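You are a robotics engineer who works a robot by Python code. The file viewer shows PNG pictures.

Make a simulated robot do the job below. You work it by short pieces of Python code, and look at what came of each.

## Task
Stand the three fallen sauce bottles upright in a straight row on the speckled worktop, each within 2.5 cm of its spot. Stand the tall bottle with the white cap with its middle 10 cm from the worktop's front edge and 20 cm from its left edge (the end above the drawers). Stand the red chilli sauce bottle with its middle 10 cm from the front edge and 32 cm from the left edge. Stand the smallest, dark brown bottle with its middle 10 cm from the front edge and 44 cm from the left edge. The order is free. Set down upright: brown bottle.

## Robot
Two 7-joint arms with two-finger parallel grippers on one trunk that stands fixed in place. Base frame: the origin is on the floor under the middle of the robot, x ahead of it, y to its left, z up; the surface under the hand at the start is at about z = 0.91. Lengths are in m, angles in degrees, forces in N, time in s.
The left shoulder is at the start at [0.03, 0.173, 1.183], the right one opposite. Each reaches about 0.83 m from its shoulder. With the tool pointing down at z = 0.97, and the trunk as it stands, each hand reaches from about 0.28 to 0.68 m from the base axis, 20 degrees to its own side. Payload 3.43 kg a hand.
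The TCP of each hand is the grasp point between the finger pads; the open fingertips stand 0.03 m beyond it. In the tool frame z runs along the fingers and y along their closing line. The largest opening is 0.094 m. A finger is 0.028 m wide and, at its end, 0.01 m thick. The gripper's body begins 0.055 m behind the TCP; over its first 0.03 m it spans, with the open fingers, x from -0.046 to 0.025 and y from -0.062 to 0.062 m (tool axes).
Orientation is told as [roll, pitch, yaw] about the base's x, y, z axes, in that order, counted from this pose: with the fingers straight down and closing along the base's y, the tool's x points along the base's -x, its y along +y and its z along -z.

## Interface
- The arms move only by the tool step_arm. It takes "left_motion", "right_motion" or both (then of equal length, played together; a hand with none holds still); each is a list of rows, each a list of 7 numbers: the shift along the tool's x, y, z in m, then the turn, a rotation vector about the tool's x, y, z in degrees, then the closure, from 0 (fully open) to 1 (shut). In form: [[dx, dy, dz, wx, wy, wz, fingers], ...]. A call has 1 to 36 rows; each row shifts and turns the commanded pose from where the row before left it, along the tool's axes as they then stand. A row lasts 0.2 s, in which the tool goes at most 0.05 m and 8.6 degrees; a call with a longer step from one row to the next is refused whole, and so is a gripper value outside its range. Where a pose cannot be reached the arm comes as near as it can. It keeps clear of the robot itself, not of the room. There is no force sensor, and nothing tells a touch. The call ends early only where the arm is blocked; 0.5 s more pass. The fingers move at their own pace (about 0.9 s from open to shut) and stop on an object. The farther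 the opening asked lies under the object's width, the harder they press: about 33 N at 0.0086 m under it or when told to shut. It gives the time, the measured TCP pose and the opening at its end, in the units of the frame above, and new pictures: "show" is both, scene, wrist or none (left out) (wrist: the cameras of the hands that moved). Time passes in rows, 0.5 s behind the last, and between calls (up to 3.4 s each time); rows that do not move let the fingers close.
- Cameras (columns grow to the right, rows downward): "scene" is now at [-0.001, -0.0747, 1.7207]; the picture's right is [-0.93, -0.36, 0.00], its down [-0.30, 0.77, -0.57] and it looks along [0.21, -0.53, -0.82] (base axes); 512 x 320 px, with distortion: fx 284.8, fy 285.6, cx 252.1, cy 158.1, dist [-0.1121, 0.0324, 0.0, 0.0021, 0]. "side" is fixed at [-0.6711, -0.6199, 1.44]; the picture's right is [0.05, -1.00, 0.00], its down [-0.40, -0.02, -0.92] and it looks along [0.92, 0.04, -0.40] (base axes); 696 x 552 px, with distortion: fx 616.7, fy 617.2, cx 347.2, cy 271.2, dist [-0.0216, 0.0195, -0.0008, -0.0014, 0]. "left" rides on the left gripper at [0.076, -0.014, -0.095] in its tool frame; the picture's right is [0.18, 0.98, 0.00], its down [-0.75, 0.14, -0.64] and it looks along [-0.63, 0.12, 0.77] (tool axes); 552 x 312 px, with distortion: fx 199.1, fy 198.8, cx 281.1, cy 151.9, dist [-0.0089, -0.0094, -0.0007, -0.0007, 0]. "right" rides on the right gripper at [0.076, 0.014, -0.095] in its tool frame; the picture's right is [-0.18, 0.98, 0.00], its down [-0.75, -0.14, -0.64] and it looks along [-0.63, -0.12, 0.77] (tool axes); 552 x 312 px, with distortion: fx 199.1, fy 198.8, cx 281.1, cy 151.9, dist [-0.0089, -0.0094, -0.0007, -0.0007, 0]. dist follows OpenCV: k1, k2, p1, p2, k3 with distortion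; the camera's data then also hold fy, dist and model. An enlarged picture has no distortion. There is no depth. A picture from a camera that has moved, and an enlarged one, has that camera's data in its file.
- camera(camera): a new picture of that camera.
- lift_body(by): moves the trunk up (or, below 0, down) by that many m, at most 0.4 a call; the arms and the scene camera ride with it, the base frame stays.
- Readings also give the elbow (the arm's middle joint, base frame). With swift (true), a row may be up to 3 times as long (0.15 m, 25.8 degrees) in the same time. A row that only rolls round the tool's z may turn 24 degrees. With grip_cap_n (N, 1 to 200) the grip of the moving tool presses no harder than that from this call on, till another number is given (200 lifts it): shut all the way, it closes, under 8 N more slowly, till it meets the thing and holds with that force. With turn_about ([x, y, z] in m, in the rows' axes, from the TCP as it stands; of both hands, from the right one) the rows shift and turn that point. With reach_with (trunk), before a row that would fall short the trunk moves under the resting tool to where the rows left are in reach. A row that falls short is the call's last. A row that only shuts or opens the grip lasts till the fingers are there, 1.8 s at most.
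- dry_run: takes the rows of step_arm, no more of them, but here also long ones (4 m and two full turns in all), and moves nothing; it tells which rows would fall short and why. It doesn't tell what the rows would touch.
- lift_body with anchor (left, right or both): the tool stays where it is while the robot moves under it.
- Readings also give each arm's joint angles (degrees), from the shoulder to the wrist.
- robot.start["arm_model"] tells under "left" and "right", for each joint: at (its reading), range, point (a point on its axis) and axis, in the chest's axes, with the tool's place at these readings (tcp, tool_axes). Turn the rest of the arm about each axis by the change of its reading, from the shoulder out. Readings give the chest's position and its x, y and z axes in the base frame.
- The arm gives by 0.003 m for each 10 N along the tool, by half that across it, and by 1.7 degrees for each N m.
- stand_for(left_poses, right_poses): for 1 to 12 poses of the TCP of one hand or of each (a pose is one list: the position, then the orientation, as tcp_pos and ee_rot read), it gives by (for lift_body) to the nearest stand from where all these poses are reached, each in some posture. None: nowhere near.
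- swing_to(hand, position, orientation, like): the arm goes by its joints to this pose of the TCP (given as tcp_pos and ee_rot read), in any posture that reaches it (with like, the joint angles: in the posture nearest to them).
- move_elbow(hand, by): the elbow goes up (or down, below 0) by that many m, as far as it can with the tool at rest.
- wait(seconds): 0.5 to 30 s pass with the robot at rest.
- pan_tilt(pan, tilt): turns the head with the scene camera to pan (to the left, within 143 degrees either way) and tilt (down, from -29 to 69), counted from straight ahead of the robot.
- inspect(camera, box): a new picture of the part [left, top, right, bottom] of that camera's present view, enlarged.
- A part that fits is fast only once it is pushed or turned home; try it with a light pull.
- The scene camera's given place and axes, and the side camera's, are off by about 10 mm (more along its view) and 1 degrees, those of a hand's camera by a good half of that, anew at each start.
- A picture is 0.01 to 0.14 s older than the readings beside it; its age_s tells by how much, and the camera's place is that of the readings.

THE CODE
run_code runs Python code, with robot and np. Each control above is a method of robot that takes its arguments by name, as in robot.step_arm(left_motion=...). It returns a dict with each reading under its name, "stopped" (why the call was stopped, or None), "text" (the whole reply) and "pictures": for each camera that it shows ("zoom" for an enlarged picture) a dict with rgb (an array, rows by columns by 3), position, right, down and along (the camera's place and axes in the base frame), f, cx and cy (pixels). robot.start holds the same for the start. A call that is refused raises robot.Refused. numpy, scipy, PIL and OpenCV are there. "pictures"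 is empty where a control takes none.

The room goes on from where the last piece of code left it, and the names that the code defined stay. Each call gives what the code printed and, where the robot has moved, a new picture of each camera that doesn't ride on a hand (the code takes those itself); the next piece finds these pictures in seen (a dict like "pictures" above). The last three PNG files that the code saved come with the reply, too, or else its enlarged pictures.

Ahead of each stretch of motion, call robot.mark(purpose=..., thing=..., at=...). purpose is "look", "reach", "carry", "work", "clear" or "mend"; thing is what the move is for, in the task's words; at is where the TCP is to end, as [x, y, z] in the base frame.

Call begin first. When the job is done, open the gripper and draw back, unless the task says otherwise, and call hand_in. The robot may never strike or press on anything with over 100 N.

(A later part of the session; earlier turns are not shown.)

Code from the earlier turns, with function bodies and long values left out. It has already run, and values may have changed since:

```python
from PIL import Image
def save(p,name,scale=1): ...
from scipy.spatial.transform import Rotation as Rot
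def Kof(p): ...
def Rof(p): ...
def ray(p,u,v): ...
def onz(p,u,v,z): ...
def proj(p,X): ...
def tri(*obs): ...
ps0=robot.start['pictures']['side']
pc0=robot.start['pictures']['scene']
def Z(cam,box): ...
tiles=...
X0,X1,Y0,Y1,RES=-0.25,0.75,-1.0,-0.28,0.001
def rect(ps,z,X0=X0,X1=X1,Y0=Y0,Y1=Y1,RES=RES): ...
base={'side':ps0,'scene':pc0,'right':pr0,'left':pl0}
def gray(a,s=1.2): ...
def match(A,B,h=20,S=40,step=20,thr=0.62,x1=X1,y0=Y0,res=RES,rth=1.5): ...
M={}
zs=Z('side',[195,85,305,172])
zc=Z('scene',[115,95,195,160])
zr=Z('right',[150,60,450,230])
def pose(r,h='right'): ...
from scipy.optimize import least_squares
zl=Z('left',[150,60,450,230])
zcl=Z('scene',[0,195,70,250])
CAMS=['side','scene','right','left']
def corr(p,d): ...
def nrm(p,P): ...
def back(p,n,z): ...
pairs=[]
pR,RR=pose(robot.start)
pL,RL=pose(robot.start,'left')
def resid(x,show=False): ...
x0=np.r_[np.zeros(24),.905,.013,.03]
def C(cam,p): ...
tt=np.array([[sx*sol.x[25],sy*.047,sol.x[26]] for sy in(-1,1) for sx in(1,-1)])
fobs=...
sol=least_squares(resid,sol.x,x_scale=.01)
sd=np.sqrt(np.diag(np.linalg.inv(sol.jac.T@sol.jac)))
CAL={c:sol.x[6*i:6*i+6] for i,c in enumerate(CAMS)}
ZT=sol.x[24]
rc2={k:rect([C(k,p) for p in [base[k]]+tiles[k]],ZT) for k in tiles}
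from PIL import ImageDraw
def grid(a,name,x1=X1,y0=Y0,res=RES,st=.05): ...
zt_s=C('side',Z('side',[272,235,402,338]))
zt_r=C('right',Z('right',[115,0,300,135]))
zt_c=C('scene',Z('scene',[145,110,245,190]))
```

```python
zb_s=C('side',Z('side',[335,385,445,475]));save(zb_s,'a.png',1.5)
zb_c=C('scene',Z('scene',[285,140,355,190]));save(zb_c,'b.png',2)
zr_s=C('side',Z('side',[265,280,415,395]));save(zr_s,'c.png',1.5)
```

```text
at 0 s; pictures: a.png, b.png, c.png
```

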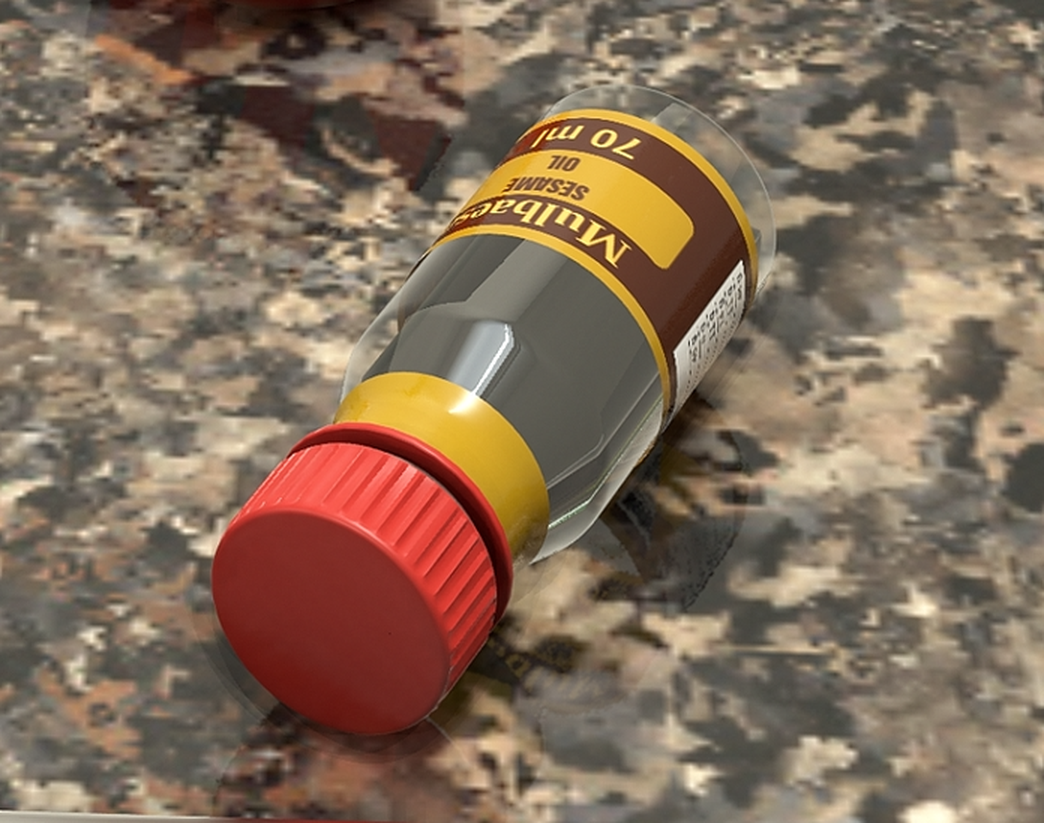

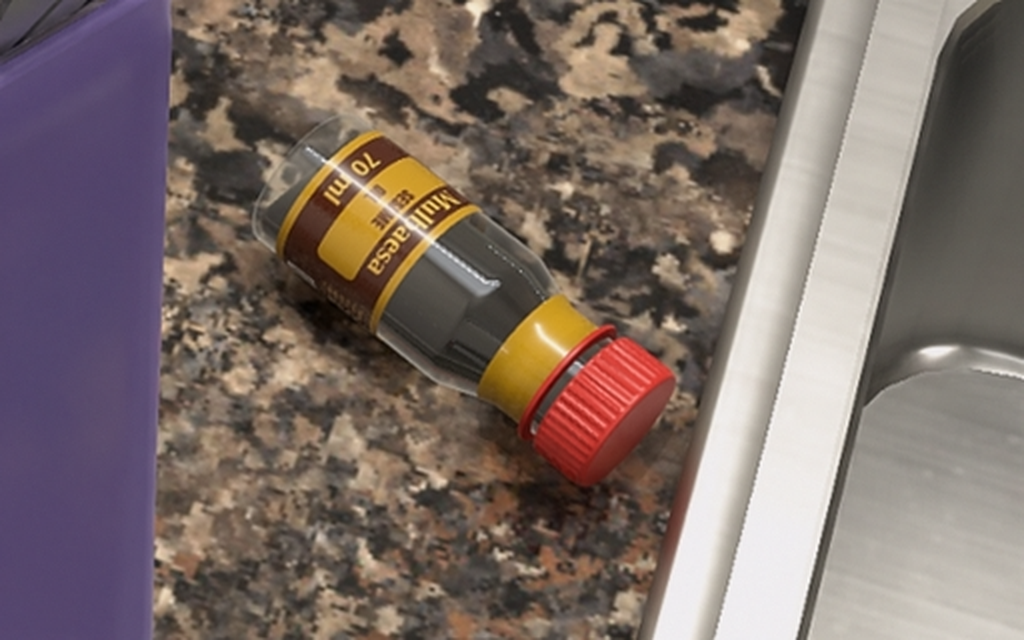

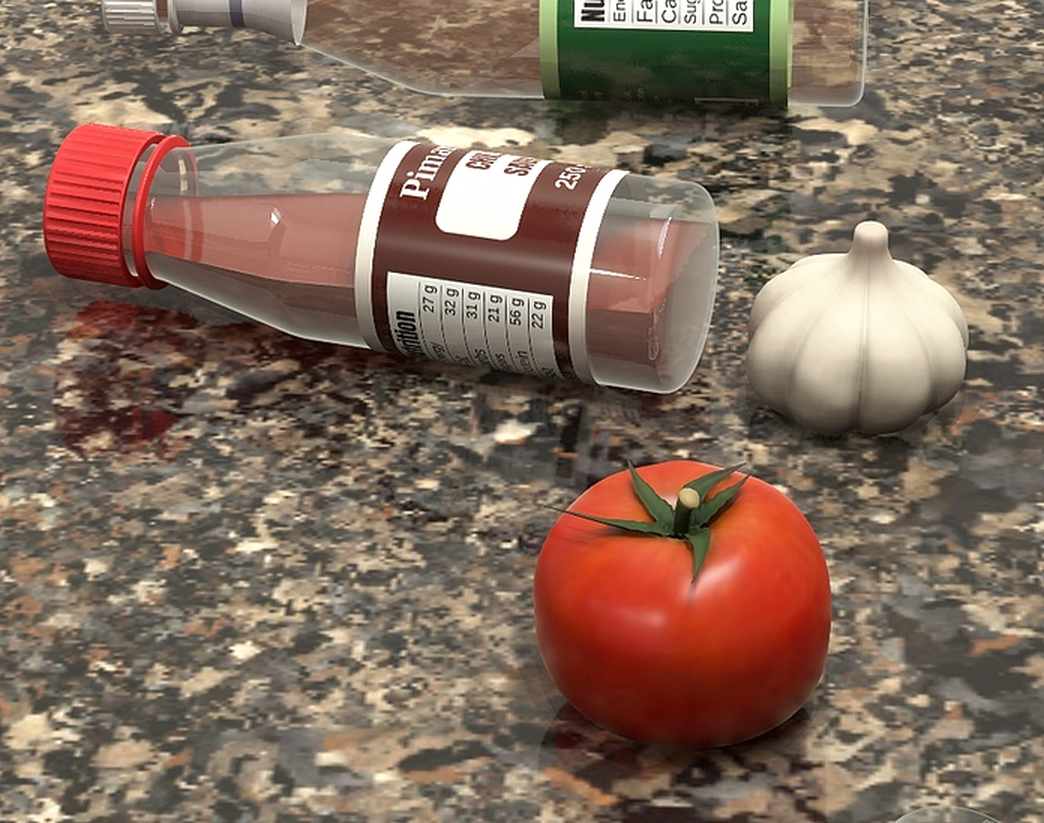

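```python
def axdist(p,u,v,P0,a):
    o,d=ray(p,u,v);n=np.cross(d,a);n/=np.linalg.norm(n)
    dist=abs((o-P0)@n)
    t=np.linalg.lstsq(np.c_[a,-d],o-P0,rcond=None)[0][0]
    return dist,t
def fitcyl(obs,P0,az):
    def f(x):
        a=np.array([np.cos(x[3])*np.cos(x[4]),np.sin(x[3])*np.cos(x[4]),np.sin(x[4])])
        return [axdist(p,u/s,v/s,x[:3],a)[0]-x[5] for p,s,pts in obs for u,v in pts]+[(x[:3]-P0)@a]
    s=least_squares(f,np.r_[P0,az,0,.03],x_scale=.01);x=s.x
    a=np.array([np.cos(x[3])*np.cos(x[4]),np.sin(x[3])*np.cos(x[4]),np.sin(x[4])])
    print('P',x[:3],'az,el',np.degrees(x[3:5]),'r',x[5],'res',np.abs(s.fun).max());return x[:3],a,x[5]
Pt,at,rt=fitcyl([(zt_s,1.5,[(590,212),(850,219),(580,459),(845,468)]),(zt_r,2,[(470,481),(608,461),(508,607),(638,592)]),(zt_c,2,[(416,90),(338,188),(531,158),(456,275)])],np.array([.47,-.56,.945]),np.radians(89))
print('tall profile',[np.round(axdist(zt_s,u/1.5,v/1.5,Pt,at),4) for u,v in [(63,322),(80,263),(135,265),(160,276),(240,275),(288,261),(350,240),(410,220),(460,211),(590,212),(850,219),(935,226),(944,345)]])
Pr,ar,rr=fitcyl([(zr_s,1.5,[(415,141),(625,171),(375,349),(595,383)]),(zt_r,2,[(390,35),(555,54),(410,208),(570,224)]),(zt_c,2,[(635,355),(730,445)])],np.array([.315,-.53,.938]),np.radians(76))
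print('red profile',[np.round(axdist(zt_r,u/2,v/2,Pr,ar),4) for u,v in [(814,104),(808,229),(750,98),(735,104),(680,82),(630,62),(555,54),(390,35),(325,34)]])
print('red profile s',[np.round(axdist(zr_s,u/1.5,v/1.5,Pr,ar),4) for u,v in [(78,125),(62,275),(700,183),(672,393)]], axdist(zt_c,527/2,555/2,Pr,ar))
Pb,ab,rb=fitcyl([(zb_s,1.5,[(432,248),(530,128),(668,425),(757,290)]),(zb_c,2,[(380,131),(478,206),(278,256),(375,331)])],np.array([.0,-.64,.93]),np.radians(155))
print('brown profile',[np.round(axdist(zb_c,u/2,v/2,Pb,ab),4) for u,v in [(672,372),(582,485),(625,338),(595,325),(562,294),(535,255),(478,206),(380,131),(345,112),(254,230)]])
print(tri((zb_s,331/1.5,624/1.5),(zb_c,627/2,430/2)))
print('tomato',tri((zr_s,683/1.5,604/1.5),(zr_s,683/1.5,604/1.5)) if False else onz(zr_s,683/1.5,604/1.5,ZT+.032), np.linalg.norm(onz(zr_s,535/1.5,604/1.5,ZT+.032)-onz(zr_s,831/1.5,604/1.5,ZT+.032)))
print('garlic tip',tri((zr_s,870/1.5,230/1.5),(zt_r,178/2,112/2)))
print('lime',tri((C('side',ps0),429.5,289),(zt_r,274/2,508/2)))
print('tap', tri((C('side',ps0),464,522),(C('scene',pc0),421,146)), )
```

```text
P [ 0.4723 -0.56    0.9411] az,el [88.7559  0.5516] r 0.03092903922114157 res 0.0013980690511022457
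tall profile [array([0.0007, 0.1356]), array([0.0144, 0.1317]), array([0.0143, 0.1176]), array([0.0117, 0.1112]), array([0.0126, 0.0908]), array([0.0165, 0.0786]), array([0.0223, 0.063 ]), array([0.0278, 0.0479]), array([0.0304, 0.0353]), array([0.0311, 0.0024]), array([ 0.0313, -0.0631]), array([ 0.0302, -0.0844]), array([ 0.0004, -0.0876])]
P [ 0.3165 -0.5304  0.9365] az,el [75.0309  0.133 ] r 0.027146055436172597 res 0.0008102728655412124
red profile [array([0.0198, 0.0977]), array([0.0212, 0.097 ]), array([0.0196, 0.0743]), array([0.0173, 0.0688]), array([0.0222, 0.049 ]), array([0.0266, 0.0315]), array([0.0266, 0.005 ]), array([ 0.027 , -0.0521]), array([ 0.0253, -0.0748])]
red profile s [array([0.0195, 0.0986]), array([0.0202, 0.0967]), array([ 0.0267, -0.0716]), array([ 0.0267, -0.072 ])] (np.float64(0.0007160821199694591), np.float64(0.09643598730794513))
P [ 0.0004 -0.6391  0.931 ] az,el [155.0823  -0.2033] r 0.021041085554984882 res 0.00027893925059268784
brown profile [array([0.017 , 0.0526]), array([0.0194, 0.0531]), array([0.0167, 0.0381]), array([0.0147, 0.03  ]), array([0.0159, 0.0185]), array([0.0197, 0.0067]), array([ 0.021, -0.013]), array([ 0.0212, -0.0462]), array([ 0.0197, -0.057 ]), array([ 0.0197, -0.0564])]
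(array([-0.0471, -0.6156,  0.9301]), [0.0, 0.0])
tomato [ 0.1395 -0.6031  0.942 ] 0.06458478902220276
garlic tip (array([ 0.2849, -0.6452,  0.9602]), [0.0002, 0.0002])
lime (array([ 0.4368, -0.7248,  0.9336]), [0.0, 0.0])
tap (array([-0.2762, -0.704 ,  1.062 ]), [0.0104, 0.0104])
at 0 s; pictures: none, as the robot has not moved
```

```python
AM=robot.start['arm_model']['right']
q0=np.array(AM['at']);QR=np.array(AM['range']);JP=np.array(AM['point']);JA=np.array(AM['axis']);JA/=np.linalg.norm(JA,axis=1)[:,None]
T0=np.array(AM['tcp']);R0=Rot.from_matrix(np.array(AM['tool_axes']).T).as_matrix()
CH=np.array(robot.start['chest position'])
def rodr(a,t):
    K=np.array([[0,-a[2],a[1]],[a[2],0,-a[0]],[-a[1],a[0],0]]);return np.eye(3)+np.sin(t)*K+(1-np.cos(t))*K@K
def fk(q,ch=CH):
    R=np.eye(3);t=np.array(ch,float);pts=[];axs=[]
    for i in range(7):
        pts.append(R@JP[i]+t);axs.append(R@JA[i])
        Ri=rodr(JA[i],np.radians(q[i]-q0[i]));t=t+R@(JP[i]-Ri@JP[i]);R=R@Ri
    return R@T0+t,R@R0,np.array(pts),np.array(axs)
def ik(P,R,q,ch=CH,pref=None,it=60,kn=.15):
    q=np.array(q,float)
    for k in range(it):
        p,r,pts,axs=fk(q,ch)
        e=np.r_[P-p,.3*Rot.from_matrix(R@r.T).as_rotvec()]
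        J=np.r_[np.cross(axs,p-pts).T,.3*axs.T]
        Ji=J.T@np.linalg.inv(J@J.T+1e-4*np.eye(6));dq=Ji@e
        if pref is not None and k<it-8:
            dq+=(np.eye(7)-Ji@J)@(kn*np.radians(pref-q))
        m=np.abs(dq).max()
        if m>.3:dq*=.3/m
        q=np.clip(q+np.degrees(dq),QR[:,0],QR[:,1])
        if pref is None and np.linalg.norm(e)<1e-5:break
    p,r,_,_=fk(q,ch)
    return q,np.linalg.norm(np.r_[P-p,.3*Rot.from_matrix(R@r.T).as_rotvec()])
UP=np.array([0,0,1.])
B={'tall':dict(base=np.array([Pt[0],Pt[1],ZT+.031])-.0876*np.array([at[0],at[1],0]),az=88.8,r=.031,L=.223,goal=np.array([.470,-.428,ZT]),prof=[(0,.031),(.125,.031),(.15,.0225),(.178,.0126),(.2,.012),(.203,.0145),(.223,.0145)]),
   'red':dict(base=np.array([Pr[0],Pr[1],ZT+.027])-.076*np.array([ar[0],ar[1],0]),az=75.0,r=.027,L=.173,goal=np.array([.350,-.428,ZT]),prof=[(0,.027),(.107,.027),(.145,.017),(.149,.0205),(.173,.0205)]),
   'brown':dict(base=np.array([Pb[0],Pb[1],ZT+.021])-.058*np.array([ab[0],ab[1],0]),az=155.1,r=.021,L=.111,goal=np.array([.230,-.428,ZT]),prof=[(0,.021),(.062,.021),(.078,.0155),(.088,.0147),(.092,.018),(.111,.018)])}
def hv(d):return np.array([np.cos(np.radians(d)),np.sin(np.radians(d)),0])
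def frame(a,n,phi,s):
    # a: bottle axis, n: from the axis toward the hand
    f=np.radians(phi);z=-np.sin(f)*a-np.cos(f)*n;x=s*(np.cos(f)*a-np.sin(f)*n)
    return np.c_[x,np.cross(z,x),z]
def gp(name,h,phi,s,psi,clear=.004):
    b=B[name];a=hv(b['az']);f=np.radians(phi)
    dl=max(0,.03*np.cos(f)+.014*np.sin(f)+clear-b['r'])
    Rg=frame(a,UP,phi,s);c=b['base']+h*a;Pg=c-Rg[:,2]*dl/np.cos(f)
    Rp=frame(UP,-hv(psi),phi,s);Pp=b['goal']+h*UP-Rp[:,2]*dl/np.cos(f)
    return Pg,Rg,Pp,Rp
def margin(q):return np.minimum(q-QR[:,0],QR[:,1]-q).min()
mid=np.array([0,10,0,80,0,0,0.])
rng=np.random.default_rng(0)
def sols(P,R,ch=CH,n=12):
    out=[]
    for i in range(n):
        q,e=ik(P,R,q0+rng.normal(size=7)*np.array([40,30,40,20,80,50,100])*(i>0),ch,pref=mid,it=70)
        if e<1e-3 and not any(np.abs(q-o).max()<15 for o in out):out.append(q)
    return out
for name,h,phi in(('tall',.1,28),('red',.08,30),('brown',.048,38)):
  for s in(1,-1):
    Pg,Rg,_,_=gp(name,h,phi,s,0)
    print(name,s,'grasp',[ (np.round(q).astype(int).tolist(),np.round(fk(q)[2][3],2).tolist()) for q in sols(Pg,Rg,n=6)])
    for psi in(-30,0,30,60):
        _,_,Pp,Rp=gp(name,h,phi,s,psi)
        print('   psi',psi,[ (np.round(q).astype(int).tolist(),np.round(fk(q)[2][3],2).tolist()) for q in sols(Pp,Rp,n=6)])
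print(robot.dry_run(right_motion=[[0,0,.1,0,0,90,0]]))
```

```text
tall 1 grasp [([3, 60, -53, 79, 3, 30, 63], [0.32, -0.26, 1.3]), ([43, 49, 19, 78, 102, -54, -72], [0.23, -0.4, 1.3])]
   psi -30 [([62, 37, 34, 130, 11, -57, 138], [0.15, -0.43, 1.35]), ([-27, 78, -80, 130, -15, -61, -117], [0.33, -0.09, 1.28])]
   psi 0 [([35, 30, -13, 121, 128, 47, 7], [0.18, -0.37, 1.39]), ([-77, -76, -96, 121, 42, -29, 44], [-0.01, -0.49, 1.15]), ([99, 60, 72, 121, -164, 20, -98], [0.02, -0.49, 1.23])]
   psi 30 [([56, 36, 6, 101, 71, 49, 35], [0.15, -0.42, 1.35]), ([-90, -51, -123, 101, -158, -27, -112], [0.06, -0.48, 1.27])]
   psi 60 [([53, 48, 5, 71, 42, 76, 49], [0.19, -0.43, 1.29]), ([-98, -68, -110, 71, -16, 68, 83], [0.1, -0.49, 1.19])]
tall -1 grasp [([20, 49, -19, 78, -47, 37, -85], [0.28, -0.33, 1.32]), ([-118, -61, -124, 78, -102, 75, -72], [0.19, -0.45, 1.23])]
   psi -30 [([17, 33, -18, 130, 2, -54, -9], [0.22, -0.32, 1.4])]
   psi 0 [([38, 30, -9, 121, -52, -46, 6], [0.18, -0.38, 1.39]), ([14, 36, -39, 121, 128, 58, -162], [0.23, -0.33, 1.39]), ([66, 32, 24, 121, 133, 34, 170], [0.12, -0.43, 1.36]), ([-87, -48, -120, 121, -15, -20, -58], [0.05, -0.48, 1.29])]
   psi 30 [([96, 61, 71, 101, -12, 26, -85], [0.03, -0.5, 1.22]), ([-81, -72, -97, 101, -43, 32, -61], [0.01, -0.5, 1.16]), ([33, 38, -25, 101, -95, -64, 32], [0.21, -0.38, 1.36])]
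   psi 60 [([71, 54, 40, 71, 15, 68, -116], [0.14, -0.47, 1.25]), ([-96, -81, -90, 71, -39, 75, -84], [0.1, -0.49, 1.12])]
red 1 grasp [([-9, 56, -67, 112, 23, 13, 53], [0.31, -0.22, 1.34]), ([34, 33, -5, 112, 98, -40, -43], [0.2, -0.37, 1.38])]
   psi -30 []
   psi 0 [([48, 26, -17, 136, 117, 58, 0], [0.14, -0.4, 1.39]), ([-54, -71, -98, 136, 39, -19, 44], [-0.12, -0.46, 1.19]), ([-55, -67, -100, 136, -151, 17, -125], [-0.11, -0.46, 1.21])]
   psi 30 [([62, 29, -5, 116, 72, 58, 20], [0.12, -0.42, 1.37]), ([-67, -48, -118, 116, -160, -29, -121], [-0.04, -0.47, 1.29])]
   psi 60 [([59, 38, -4, 92, 44, 76, 31], [0.15, -0.44, 1.33]), ([50, 39, -16, 92, -131, -80, -153], [0.17, -0.43, 1.33]), ([-78, -59, -113, 92, -11, 63, 73], [0.0, -0.49, 1.23])]
red -1 grasp [([9, 38, -37, 112, -64, 24, -52], [0.25, -0.31, 1.38]), ([-98, -50, -120, 112, -104, 77, -45], [0.09, -0.48, 1.28]), ([27, 33, -15, 112, 102, -35, 136], [0.21, -0.35, 1.38])]
   psi -30 []
   psi 0 [([47, 26, -18, 136, -63, -58, 1], [0.14, -0.39, 1.39])]
   psi 30 [([86, 32, 24, 116, 60, 46, -153], [0.06, -0.45, 1.36]), ([43, 32, -28, 116, -101, -69, 17], [0.16, -0.4, 1.37]), ([-77, -39, -133, 116, -136, -36, 39], [0.01, -0.46, 1.33])]
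   psi 60 [([88, 45, 39, 92, 17, 64, -129], [0.06, -0.48, 1.3])]
brown 1 grasp [([-22, -66, -99, 103, -42, 31, -58], [-0.23, -0.35, 1.25]), ([107, 32, -4, 103, 72, 49, -143], [-0.03, -0.44, 1.36])]
   psi -30 []
   psi 0 [([64, 24, -23, 142, 100, 60, -5], [0.09, -0.41, 1.39]), ([-33, -57, -105, 142, 39, -2, 38], [-0.18, -0.4, 1.28]), ([-33, -57, -105, 142, -142, 2, -141], [-0.18, -0.4, 1.28])]
   psi 30 [([69, 27, -16, 124, 64, 60, 10], [0.08, -0.42, 1.38]), ([-47, -46, -115, 124, 7, 33, 59], [-0.11, -0.43, 1.31])]
   psi 60 [([64, 33, -15, 106, 39, 71, 15], [0.11, -0.44, 1.36]), ([-60, -52, -115, 106, -14, 61, 63], [-0.07, -0.47, 1.27])]
brown -1 grasp [([-33, -44, -126, 103, -156, -27, -111], [-0.16, -0.39, 1.33]), ([96, 33, -17, 103, 77, 55, 35], [-0.0, -0.45, 1.35])]
   psi -30 []
   psi 0 [([-34, -54, -107, 142, -50, -2, -51], [-0.17, -0.4, 1.29]), ([60, 25, -28, 142, -80, -62, -4], [0.1, -0.41, 1.39])]
   psi 30 [([89, 26, 8, 124, 56, 52, -165], [0.04, -0.43, 1.38]), ([-39, -70, -96, 124, -40, 41, -79], [-0.18, -0.42, 1.21])]
   psi 60 [([94, 34, 25, 106, 20, 62, -148], [0.03, -0.46, 1.34]), ([-54, -72, -95, 106, -39, 71, -95], [-0.12, -0.46, 1.18])]
{'stopped': None, 'text': 'every row is in reach', 'every row is in reach': '', 'pictures': {}}
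at 0 s; pictures: scene, side
```

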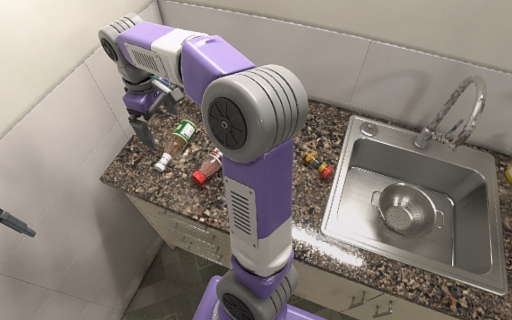

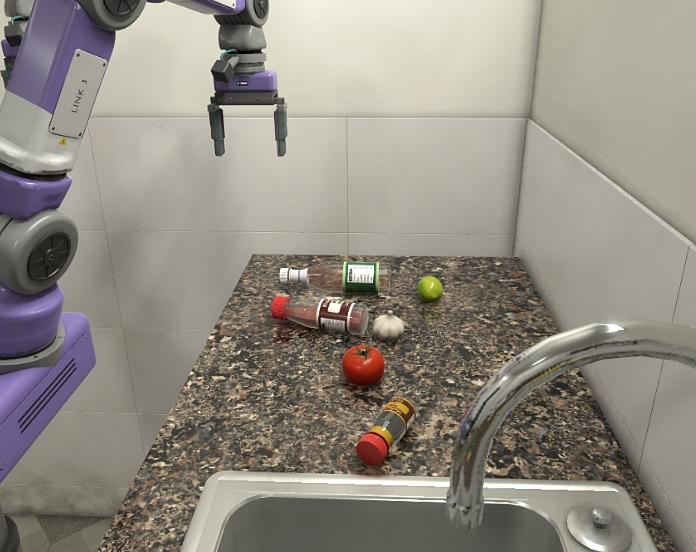

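```python
zh=C('side',Z('side',[150,0,350,165]));zh2=C('scene',Z('scene',[80,10,260,150]))
def overlay(p,lines,name,scale=1.5,col='cyan'):
    im=Image.fromarray(np.asarray(p['rgb']).astype(np.uint8));im=im.resize((int(im.width*scale),int(im.height*scale)),Image.LANCZOS);d=ImageDraw.Draw(im)
    for L in lines:
        L=np.array(L)
        if ((L-p['position'])@p['along']).min()<0.01: continue
        uv=(proj(p,L)+.5)*scale-.5;d.line([tuple(x) for x in uv],fill=col,width=1)
    im.save(name)
def boxlines(lo,hi):
    c=np.array([[x,y,z] for x in(lo[0],hi[0]) for y in(lo[1],hi[1]) for z in(lo[2],hi[2])])
    return [c[[i,j]] for i in range(8) for j in range(i+1,8) if bin(i^j).count('1')==1]
BOX=[((-.025,-.062,-.075),(.025,.062,-.055)),((-.046,-.055,-.115),(.028,.055,-.075)),((.03,-.012,-.135),(.105,.04,-.08)),((-.045,-.045,-.17),(.045,.045,-.115)),((-.055,-.055,-.26),(.055,.055,-.17))]
ls=[pR+l@RR.T for b in BOX for l in boxlines(*b)]
overlay(zh,ls,'a.png');overlay(zh2,ls,'b.png',2)
```

```text
at 0 s; pictures: a.png, b.png
```

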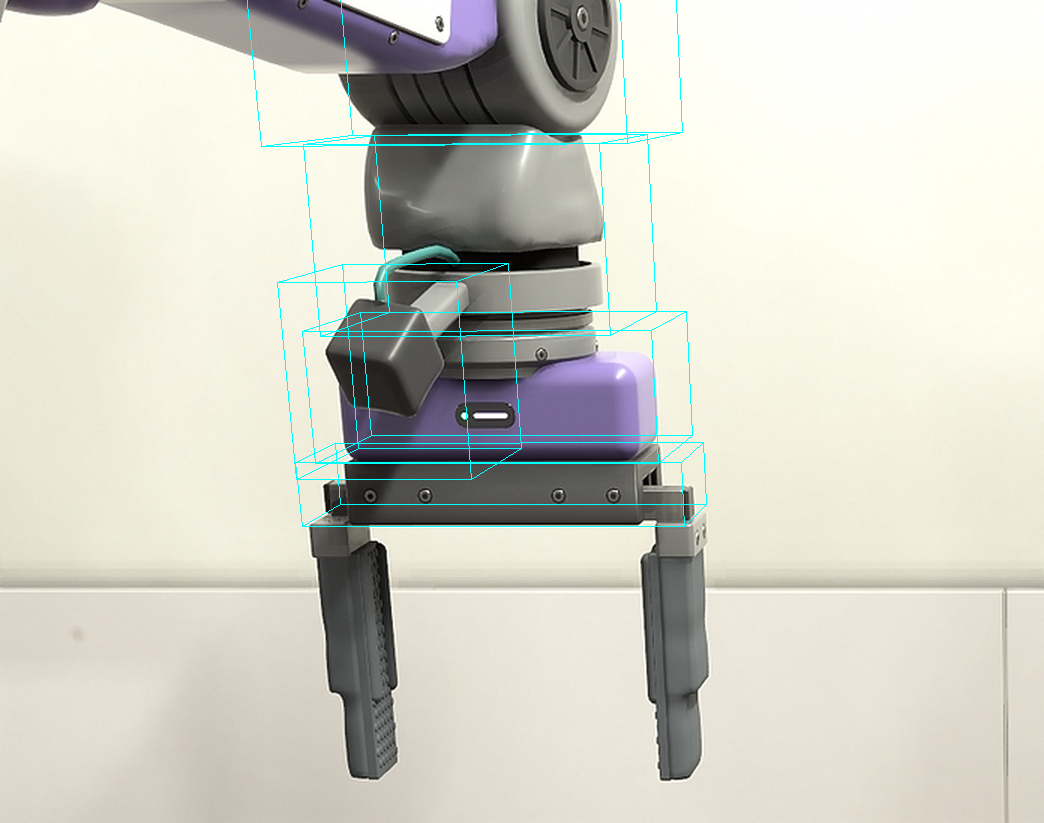

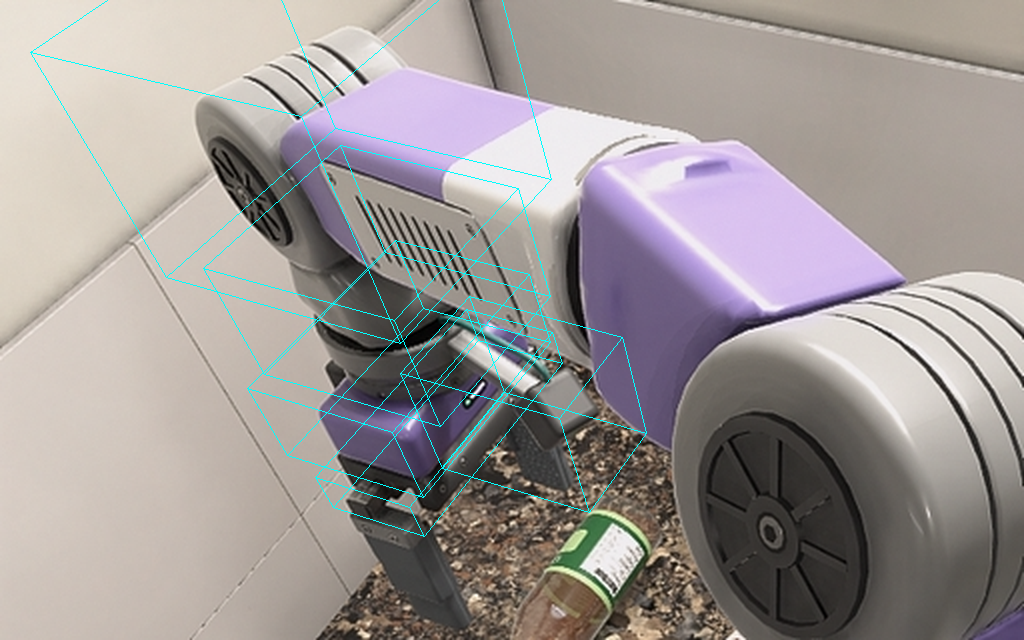

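```python
def sm(s,a=0,b=1):
    t=np.clip((s-a)/(b-a),0,1);return t*t*(3-2*t)
def lin(s,a=0,b=1):return float(np.clip((s-a)/(b-a),0,1))
def bez(pts,s):
    p=[np.array(x,float) for x in pts]
    while len(p)>1:p=[(1-s)*a+s*b for a,b in zip(p,p[1:])]
    return p[0]
def slerp(Ra,Rb,t):return Ra@Rot.from_rotvec(t*Rot.from_matrix(Ra.T@Rb).as_rotvec()).as_matrix()
def Rz(d):return rodr(UP,np.radians(d))
def sample(f,v=.035,w=7.0,acc=3,dec=4,N=400):
    ss=np.linspace(0,1,N);ps=[f(s) for s in ss]
    d=np.array([np.hypot(np.linalg.norm(b[0]-a[0])/v,np.degrees(Rot.from_matrix(a[1].T@b[1]).magnitude())/w) for a,b in zip(ps,ps[1:])])+1e-9
    cum=np.r_[0,np.cumsum(d)];n=2
    while True:
        i=np.arange(n)+.5;sp=np.minimum(1,np.minimum(i/acc,(n-i)/dec))
        if sp.sum()>=cum[-1]:break
        n+=1
    return [f(s) for s in np.interp(np.cumsum(sp)/sp.sum()*cum[-1],cum,ss)]
def torows(P,R,path):
    rows=[]
    for p,r,g in path:
        rows.append([float(x) for x in np.r_[R.T@(p-P),np.degrees(Rot.from_matrix(R.T@r).as_rotvec()),g]]);P,R=p,r
    return rows
def boxpts(lo,hi,st=.007):
    g=[np.linspace(a,b,max(2,int((b-a)/st)+1)) for a,b in zip(lo,hi)]
    G=np.stack(np.meshgrid(*g,indexing='ij'),-1);m=np.ones(G.shape[:3],bool);m[1:-1,1:-1,1:-1]=False;return G[m]
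sph=rng.normal(size=(250,3));sph/=np.linalg.norm(sph,axis=1)[:,None]
BODY=np.vstack([boxpts((-.025,-.062,-.075),(.025,.062,-.055)),boxpts((-.046,-.055,-.115),(.028,.055,-.075)),sph*.023+[.086,.016,-.109],boxpts((.03,-.005,-.135),(.08,.03,-.105)),boxpts((-.04,-.04,-.17),(.04,.04,-.115),.012),sph*.06+[0,0,-.205]])
def fing(w):
    return np.vstack([boxpts((-.014,w/2,0),(.014,w/2+.011,.03)),boxpts((-.014,-w/2-.011,0),(.014,-w/2,.03)),boxpts((-.016,w/2,-.055),(.016,w/2+.017,0)),boxpts((-.016,-w/2-.017,-.055),(.016,-w/2,0))])
def dbot(X,name,base,a):
    pr=np.array(B[name]['prof']);t=(X-base)@a;rad=np.linalg.norm(X-base-np.outer(t,a),axis=1)
    r=np.interp(t,pr[:,0],pr[:,1]);dt=np.maximum(-t,t-pr[-1,0]);dr=rad-r
    return np.where((dt>0)&(dr>0),np.hypot(dt,dr),np.maximum(dt,dr)).min()
def botpts(name,base,a):
    pr=np.array(B[name]['prof']);u=np.cross(a,[.3,.2,.9]);u/=np.linalg.norm(u);v=np.cross(a,u)
    return np.array([base+t*a+np.interp(t,pr[:,0],pr[:,1])*(np.cos(k)*u+np.sin(k)*v) for t in np.linspace(0,pr[-1,0],20) for k in np.linspace(0,6.283,24)])
OBS={'tomato':([.1395,-.603,.942],.037),'garlic':([.285,-.645,.932],.03),'lime':([.437,-.725,.934],.03),'spout':([-.276,-.704,1.08],.04),'arch':([-.28,-.74,1.17],.05)}
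state={k:(b['base'],hv(b['az'])) for k,b in B.items()}
def check(path,state,held=None,q=None,wd=None):
    res={}
    def put(k,v):res[k]=min(res.get(k,9),round(float(v),4))
    qs=[]
    for p,r,g in path:
        w=max(.094*(1-g),2*B[held[0]]['r'] if held else 0)
        X=p+np.vstack([BODY,fing(w)])@r.T;put('hand-top',X[:,2].min()-ZT)
        for k,(c,rad) in OBS.items():put('hand-'+k,np.linalg.norm(X-c,axis=1).min()-rad)
        for k,(b,a) in state.items():
            if held and k==held[0]:
                put('body-held',dbot(BODY,k,held[1],held[2]));continue
            put('hand-'+k,dbot(X,k,b,a))
        if held:
            Y=botpts(held[0],p+r@held[1],r@held[2]);put('held-top',Y[:,2].min()-ZT)
            for k,(c,rad) in OBS.items():put('held-'+k,np.linalg.norm(Y-c,axis=1).min()-rad)
            for k,(b,a) in state.items():
                if k!=held[0]:put('held-'+k,dbot(Y,k,b,a))
        if q is not None:
            q,e=ik(p,r,q,pref=mid,it=12,kn=.03);qs.append(q);put('-ikerr',-e);put('margin',margin(q))
    print(len(path),'rows',{k:v for k,v in res.items() if v<.06 or k=='margin'})
    if qs:print('   q end',np.round(q),'max step',np.round(np.abs(np.diff(qs,axis=0)).max(0)),'min |q6|',np.abs(np.array(qs)[:,5]).min().round())
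    return q
PL={'tall':(.095,25,1,20),'red':(.075,28,1,30),'brown':(.046,40,-1,35)}
def carry_path(name,Pg,Rg,Pp,psi,lift,hover=.015,r0=.15,r1=.88):
    a=hv(B[name]['az']);ax=np.cross(a,UP);yaw=(psi-B[name]['az']+180)%360-180
    E=Pp+UP*hover
    def f(s):
        t=sm(s,r0,r1)
        return bez([Pg,Pg+UP*lift+a*.015,E+UP*(lift-(E[2]-Pg[2]))*1.0+UP*.02,E],s),Rz(yaw*t)@rodr(ax,np.pi/2*t)@Rg,1.
    return f
Pg,Rg,Pp,Rp=gp('tall',*PL['tall']);print(Pg,Pp)
Ppre=Pg-Rg[:,2]*.06
reach1=sample(lambda s:(bez([pR,pR+[.06,-.03,-.03],Ppre-Rg[:,2]*.09,Ppre],s),slerp(RR,Rg,sm(s,-.15,.95)),0.),acc=2.5,dec=3)
q=check(reach1,state,q=q0)
in1=sample(lambda s:(Ppre+(Pg-Ppre)*s,Rg,0.),v=.02,acc=1.5,dec=2);q=check(in1,state,q=q)
held=('tall',Rg.T@(B['tall']['base']-Pg),Rg.T@hv(B['tall']['az']))
c1=sample(carry_path('tall',Pg,Rg,Pp,PL['tall'][3],.14));q=check(c1,state,held,q=q)
print([round(botpts('tall',p+r@held[1],r@held[2])[:,2].min()-ZT,3) for p,r,g in c1])
rows=torows(pR,RR,reach1[1::2]+reach1[-1:]+in1[-1:]+c1);print(len(rows))
print(robot.dry_run(right_motion=rows[:36])['text'])
```

```text
[ 0.4725 -0.5498  0.9471] [ 0.4643 -0.4301  1.0078]
19 rows {'hand-top': 0.0584, 'hand-tall': 0.0234, '-ikerr': -0.0, 'margin': 9}
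   q end [  4.  47. -42.  81. -16.  37.  73.] max step [1. 5. 3. 2. 3. 3. 7.] min |q6| 37.0
5 rows {'hand-top': 0.004, 'hand-tall': 0.016, '-ikerr': -0.0, 'margin': 9}
   q end [  9.  56. -44.  76.  -7.  33.  67.] max step [2. 2. 1. 2. 2. 1. 1.] min |q6| 33.0
23 rows {'hand-top': 0.0098, 'body-held': 0.0209, 'held-top': 0.006, 'held-lime': 0.0488, '-ikerr': -0.0, 'margin': 9}
   q end [ 53.  33.   2. 109.  91.  48.  24.] max step [ 4.  3.  4.  5. 11.  7. 10.] min |q6| 33.0
[np.float64(0.006), np.float64(0.023), np.float64(0.051), np.float64(0.072), np.float64(0.077), np.float64(0.078), np.float64(0.077), np.float64(0.075), np.float64(0.072), np.float64(0.069), np.float64(0.067), np.float64(0.064), np.float64(0.062), np.float64(0.061), np.float64(0.059), np.float64(0.058), np.float64(0.057), np.float64(0.056), np.float64(0.054), np.float64(0.048), np.float64(0.032), np.float64(0.019), np.float64(0.015)]
34
every row is in reach
at 0 s; pictures: scene, side
```

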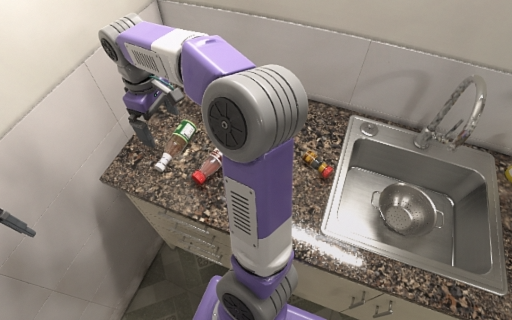

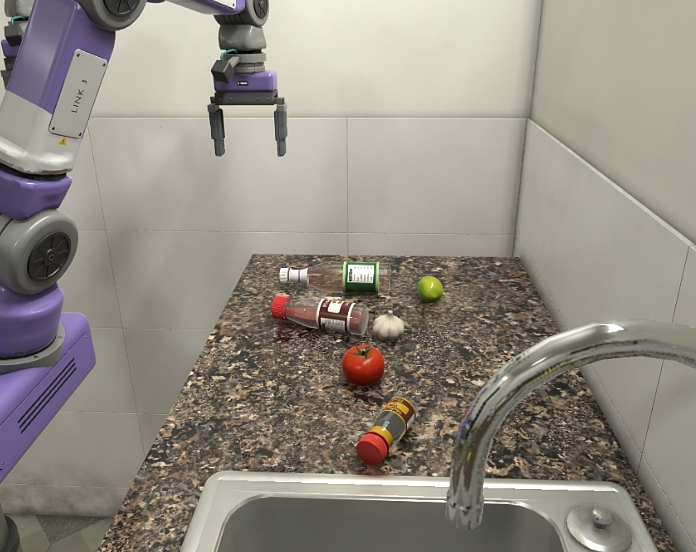

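```python
st=dict(state);st['tall']=(B['tall']['goal'],UP)
Pg2,Rg2,Pp2,Rp2=gp('red',*PL['red']);Ppre2=Pg2-Rg2[:,2]*.06
def unturn(Ra,Rb,t,via=None):
    return slerp(Ra,Rb,t)
def reach_next(P,R,Pn,Rn,back=.16,up=.05,r0=.2,r1=.95,g=0.):
    return lambda s:(bez([P,P-R[:,2]*back,Pn-Rn[:,2]*up,Pn],s),slerp(R,Rn,sm(s,r0,r1)),g)
r2=sample(reach_next(Pp,Rp,Ppre2,Rg2,.15,.05,.15,1),acc=2.5,dec=3);q2=check(r2,st,q=q)
in2=sample(lambda s:(Ppre2+(Pg2-Ppre2)*s,Rg2,0.),v=.02,acc=1.5,dec=2);q2=check(in2,st,q=q2)
held2=('red',Rg2.T@(B['red']['base']-Pg2),Rg2.T@hv(B['red']['az']))
c2=sample(carry_path('red',Pg2,Rg2,Pp2,PL['red'][3],.12));q2=check(c2,st,held2,q=q2)
print([float(round(botpts('red',p+r@held2[1],r@held2[2])[:,2].min()-ZT,3)) for p,r,g in c2])
st['red']=(B['red']['goal'],UP)
Pg3,Rg3,Pp3,Rp3=gp('brown',*PL['brown']);Ppre3=Pg3-Rg3[:,2]*.06
r3=sample(reach_next(Pp2,Rp2,Ppre3,Rg3,.18,.08,.15,1),acc=2.5,dec=3);q3=check(r3,st,q=q2)
in3=sample(lambda s:(Ppre3+(Pg3-Ppre3)*s,Rg3,0.),v=.02,acc=1.5,dec=2);q3=check(in3,st,q=q3)
held3=('brown',Rg3.T@(B['brown']['base']-Pg3),Rg3.T@hv(B['brown']['az']))
c3=sample(carry_path('brown',Pg3,Rg3,Pp3,PL['brown'][3],.14));q3=check(c3,st,held3,q=q3)
print([float(round(botpts('brown',p+r@held3[1],r@held3[2])[:,2].min()-ZT,3)) for p,r,g in c3])
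allp=[reach1[9],reach1[-1],in1[-1],c1[7],c1[11],c1[15],c1[-1],r2[6],r2[11],r2[-1],in2[-1],c2[7],c2[11],c2[15],c2[-1],r3[8],r3[-1],in3[-1],c3[8],c3[12],c3[16],c3[20],c3[-1]]
try:print(robot.dry_run(right_motion=torows(pR,RR,allp))['text'])
except Exception as e:print(e)
```

```text
21 rows {'hand-top': 0.057, 'hand-tall': 0.016, 'hand-red': 0.0287, '-ikerr': -0.0, 'margin': 9}
   q end [-15.  43. -66. 115. -10.  20.  80.] max step [ 7.  6.  6.  2. 10.  3.  7.] min |q6| 20.0
5 rows {'hand-top': 0.004, 'hand-tall': 0.0518, 'hand-red': 0.02, '-ikerr': -0.0, 'margin': 9}
   q end [ -5.  51. -62. 111.   5.  13.  67.] max step [3. 2. 2. 1. 3. 2. 3.] min |q6| 13.0
21 rows {'hand-top': 0.0097, 'hand-tall': 0.0509, 'body-held': 0.0256, 'held-top': 0.0057, 'held-garlic': 0.0166, '-ikerr': -0.0, 'margin': 9}
   q end [ 55.  29. -14. 116.  75.  64.  19.] max step [6. 5. 5. 2. 7. 7. 6.] min |q6| 14.0
[0.006, 0.023, 0.05, 0.065, 0.068, 0.068, 0.067, 0.065, 0.063, 0.061, 0.059, 0.058, 0.057, 0.056, 0.055, 0.054, 0.053, 0.048, 0.032, 0.019, 0.015]
20 rows {'hand-top': 0.05, 'hand-tomato': 0.0372, 'hand-tall': 0.0559, 'hand-red': 0.0196, 'hand-brown': 0.0395, '-ikerr': -0.0, 'margin': 9}
   q end [ 95.  29. -28. 105.  76.  65.  34.] max step [3. 2. 2. 1. 4. 4. 2.] min |q6| 64.0
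5 rows {'hand-top': 0.004, 'hand-tomato': 0.0516, 'hand-brown': 0.0233, '-ikerr': -0.0, 'margin': 9}
   q end [ 94.  34. -21. 103.  80.  59.  33.] max step [0. 2. 2. 1. 2. 2. 1.] min |q6| 59.0
30 rows {'hand-top': 0.0098, 'hand-tomato': 0.0589, 'body-held': 0.0233, 'held-top': 0.0059, 'held-tomato': 0.0338, '-ikerr': -0.0723, 'margin': 0.0}
   q end [ 24.  53. -76. 122.  81.  98. 172.] max step [19. 11. 26.  6. 18.  8. 25.] min |q6| 23.0
[0.006, 0.023, 0.05, 0.071, 0.079, 0.083, 0.085, 0.087, 0.088, 0.088, 0.088, 0.088, 0.088, 0.087, 0.087, 0.087, 0.086, 0.085, 0.085, 0.084, 0.083, 0.082, 0.08, 0.078, 0.074, 0.067, 0.052, 0.032, 0.019, 0.015]
right hand would fall short: row 23 (row 23: joint 6, 7 at its end (1 is at the shoulder); short by 0.04 m and 12.0 degrees; another posture of the arm reaches the last pose; with reach_with the robot looks for a place from which the rows are in reach)
at 0 s; pictures: scene, side
```

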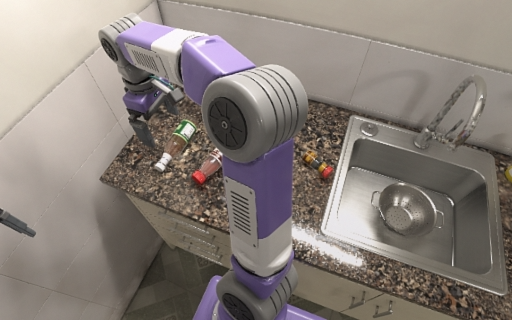

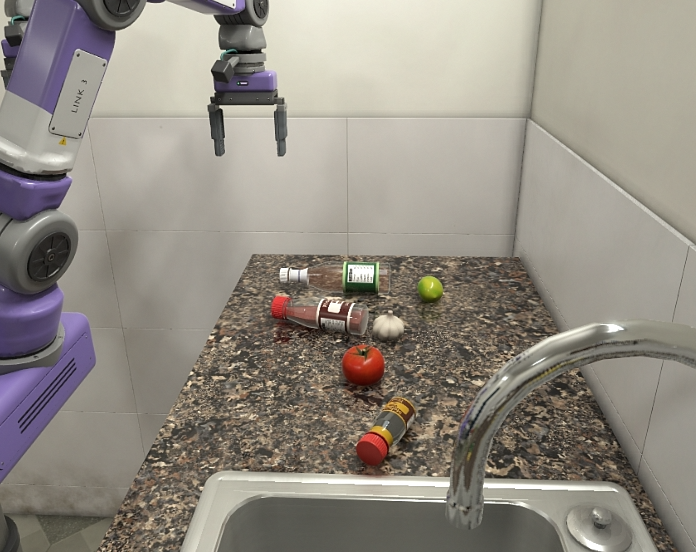

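```python
PL['brown']=(.045,32,1,40)
Pg3,Rg3,Pp3,Rp3=gp('brown',*PL['brown']);Ppre3=Pg3-Rg3[:,2]*.06
r3=sample(reach_next(Pp2,Rp2,Ppre3,Rg3,.22,.12,.12,1),acc=2.5,dec=3);q3=check(r3,st,q=q2)
in3=sample(lambda s:(Ppre3+(Pg3-Ppre3)*s,Rg3,0.),v=.02,acc=1.5,dec=2);q3=check(in3,st,q=q3)
held3=('brown',Rg3.T@(B['brown']['base']-Pg3),Rg3.T@hv(B['brown']['az']))
c3=sample(carry_path('brown',Pg3,Rg3,Pp3,PL['brown'][3],.14));q3=check(c3,st,held3,q=q3)
print([float(round(botpts('brown',p+r@held3[1],r@held3[2])[:,2].min()-ZT,3)) for p,r,g in c3])
allp=[reach1[9],reach1[-1],in1[-1],c1[7],c1[11],c1[15],c1[-1],r2[6],r2[11],r2[-1],in2[-1],c2[7],c2[11],c2[15],c2[-1],r3[8],r3[14],r3[-1],in3[-1],c3[8],c3[12],c3[16],c3[20],c3[-1]]
for n in (24,19):
  try:print(n,robot.dry_run(right_motion=torows(pR,RR,allp[:n]))['text'])
  except Exception as e:print(e)
```

```text
30 rows {'hand-top': 0.0549, 'hand-tall': 0.056, 'hand-red': 0.0197, 'hand-brown': 0.0428, '-ikerr': -0.0, 'margin': 9}
   q end [  99.   24.  -17.  105.   64.   53. -135.] max step [ 3.  2.  2.  2.  4.  4. 10.] min |q6| 53.0
5 rows {'hand-top': 0.004, 'hand-tomato': 0.0507, 'hand-brown': 0.026, '-ikerr': -0.0, 'margin': 9}
   q end [  99.   30.  -10.  103.   68.   46. -137.] max step [1. 2. 2. 1. 1. 2. 1.] min |q6| 46.0
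30 rows {'hand-top': 0.0097, 'hand-tomato': 0.0402, 'body-held': 0.0314, 'held-top': 0.0058, 'held-tomato': 0.035, '-ikerr': -0.0, 'margin': 9}
   q end [ 66.  31. -20. 116.  57.  72.  10.] max step [ 7.  6.  3.  5. 13.  5. 20.] min |q6| 29.0
[0.006, 0.023, 0.049, 0.07, 0.079, 0.083, 0.086, 0.088, 0.089, 0.089, 0.09, 0.09, 0.09, 0.089, 0.089, 0.089, 0.088, 0.088, 0.088, 0.087, 0.086, 0.085, 0.083, 0.08, 0.076, 0.069, 0.051, 0.032, 0.019, 0.015]
24 every row is in reach
19 every row is in reach
at 0 s; pictures: scene, side
```

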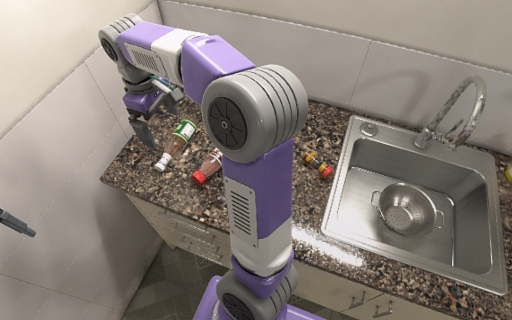

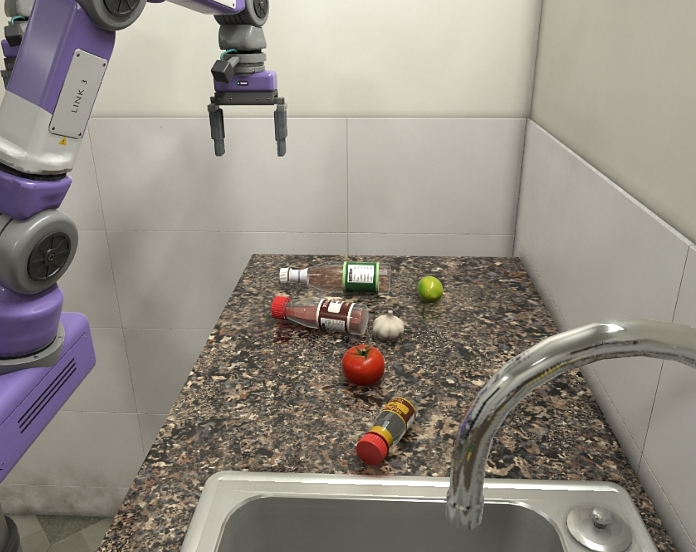

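```python
cmd=(pR.copy(),RR.copy())
def go(path,show='wrist',**kw):
    global cmd,last
    rows=torows(cmd[0],cmd[1],path)
    last=robot.step_arm(right_motion=rows,show=show,**kw)
    cmd=(path[-1][0],path[-1][1]);p,r=pose(last)
    print(last['text'])
    print('stopped',last['stopped'],'pos err',p-cmd[0],'rot err',np.degrees(Rot.from_matrix(r@cmd[1].T).as_rotvec()))
    return last
def botlines(name,base,a,p):
    pr=np.array(B[name]['prof']);out=[]
    u=np.cross(a,[.3,.2,.9]);u/=np.linalg.norm(u);v=np.cross(a,u);k=np.linspace(0,2*np.pi,48)
    for t,r in pr[[0,1,-1]]:out.append(base+t*a+r*(np.outer(np.cos(k),u)+np.outer(np.sin(k),v)))
    w=p['position']-base;w=w-a*(w@a);D=np.linalg.norm(w);w/=D;n=np.cross(a,w)
    for s in(1,-1):out.append(np.array([base+t*a+r*(min(1,r/D)*w+s*np.sqrt(max(0,1-(r/D)**2))*n) for t,r in pr]))
    return out
robot.mark(purpose='reach',thing='tall bottle with the white cap',at=[float(x) for x in Pg])
r=go(reach1)
ph=C('right',r['pictures']['right'])
overlay(ph,[l for k in('tall','red') for l in botlines(k,*state[k],ph)],'a.png',2)
```

```text
t: 4.2
left_tcp_pos: [0.4278, -0.0317, 1.2922]
left_ee_rot: [-0.1, 0.0, 0.0]
left_width: 0.094
left_joint angles: [-35.6, 32.0, 2.4, 70.4, -17.0, 90.3, 39.6]
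left_elbow: [0.193, 0.1499, 1.4625]
right_tcp_pos: [0.4743, -0.5248, 1.0008]
right_ee_rot: [-0.2, -25.1, -91.1]
right_width: 0.0941
right_joint angles: [13.5, 43.4, -25.0, 80.6, -34.9, 41.0, 85.7]
right_elbow: [0.2656, -0.313, 1.3583]
right joints allow a turn about the tool's z of: [140.0, -270.0]
trunk travel left (down, up): [-0.3, 0.11]
chest position: [-0.0003, -0.0006, 1.1825]
chest axes: [[1.0, 0.0, 0.0001], [0.0, 1.0, 0.0], [-0.0001, 0.0, 1.0]]
head pan, tilt: [-68.8, 55.5]
stopped None pos err [ 0.0013 -0.0004 -0.0007] rot err [-0.0963  0.1832  0.0153]
at 4 s; pictures: scene, side, a.png
```

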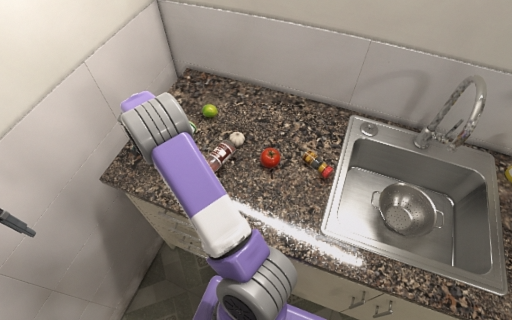

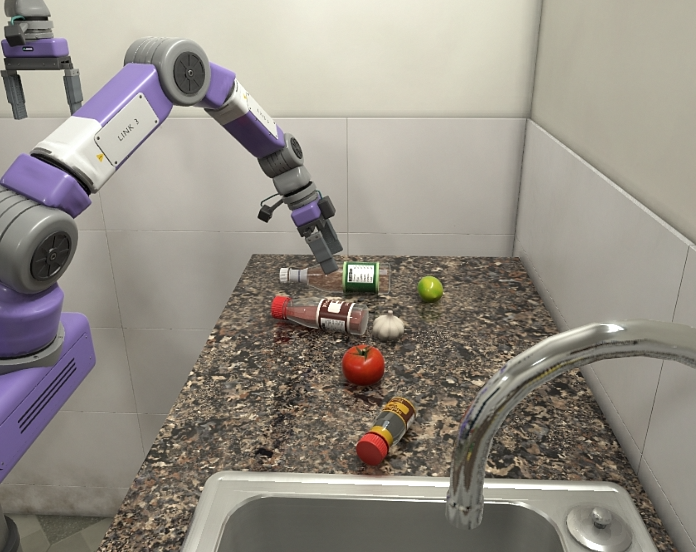

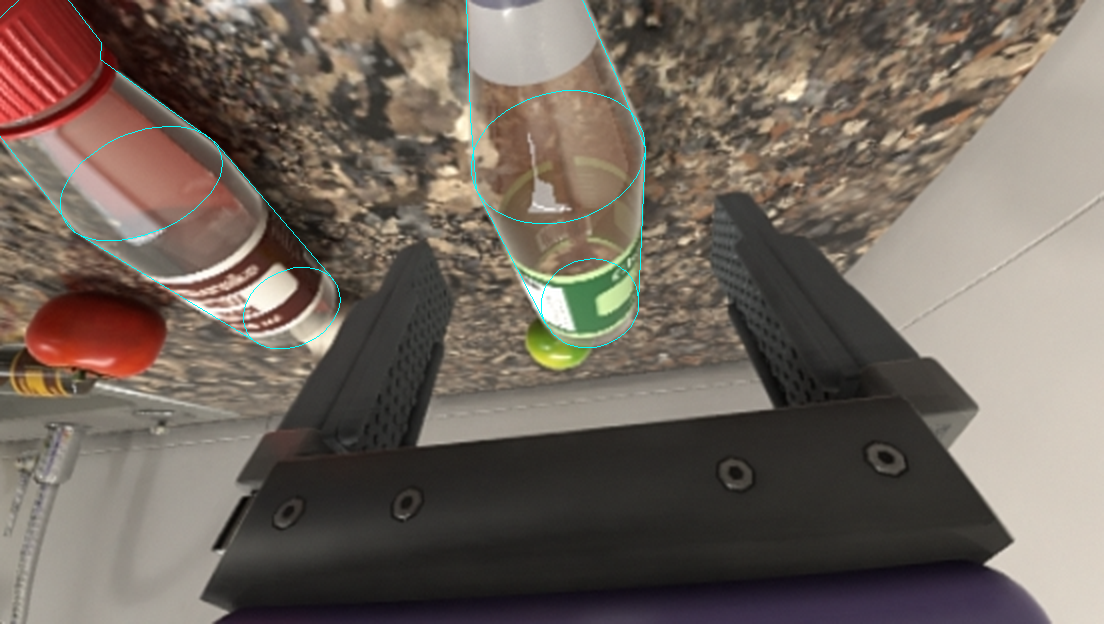

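```python
r=go(in1+[(Pg,Rg,1.)])
ph=C('right',r['pictures']['right'])
overlay(ph,[l for k in('tall',) for l in botlines(k,*state[k],ph)],'a.png',2)
z=C('side',Z('side',[250,190,420,325]));overlay(z,botlines('tall',*state['tall'],z),'b.png',1.3)
q=np.array(r['right_joint angles']);check(c1,state,held,q=q)
print(robot.dry_run(right_motion=torows(*cmd,c1))['text'])
```

```text
t: 6.7
left_tcp_pos: [0.4279, -0.0317, 1.2921]
left_ee_rot: [-0.1, 0.0, 0.0]
left_width: 0.094
left_joint angles: [-35.6, 32.0, 2.4, 70.4, -17.0, 90.3, 39.6]
left_elbow: [0.193, 0.1499, 1.4625]
right_tcp_pos: [0.4722, -0.5506, 0.9471]
right_ee_rot: [-0.2, -25.0, -91.1]
right_width: 0.0637
right_joint angles: [18.9, 50.5, -24.4, 75.5, -33.6, 36.6, 84.2]
right_elbow: [0.2805, -0.331, 1.3189]
right joints allow a turn about the tool's z of: [140.0, -270.0]
trunk travel left (down, up): [-0.3, 0.11]
chest position: [-0.0002, -0.0006, 1.1825]
chest axes: [[1.0, 0.0, 0.0], [0.0, 1.0, 0.0], [0.0, 0.0, 1.0]]
head pan, tilt: [-68.8, 55.5]
stopped None pos err [-0.0003 -0.0008  0.    ] rot err [0.0036 0.1812 0.0155]
23 rows {'hand-top': 0.0098, 'body-held': 0.0209, 'held-top': 0.006, 'held-lime': 0.0488, '-ikerr': -0.0, 'margin': 9}
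   q end [ 54.  33.   3. 109.  90.  48.  24.] max step [ 4.  3.  4.  5. 11.  6. 10.] min |q6| 36.0
every row is in reach
at 7 s; pictures: scene, side, a.png, b.png
```

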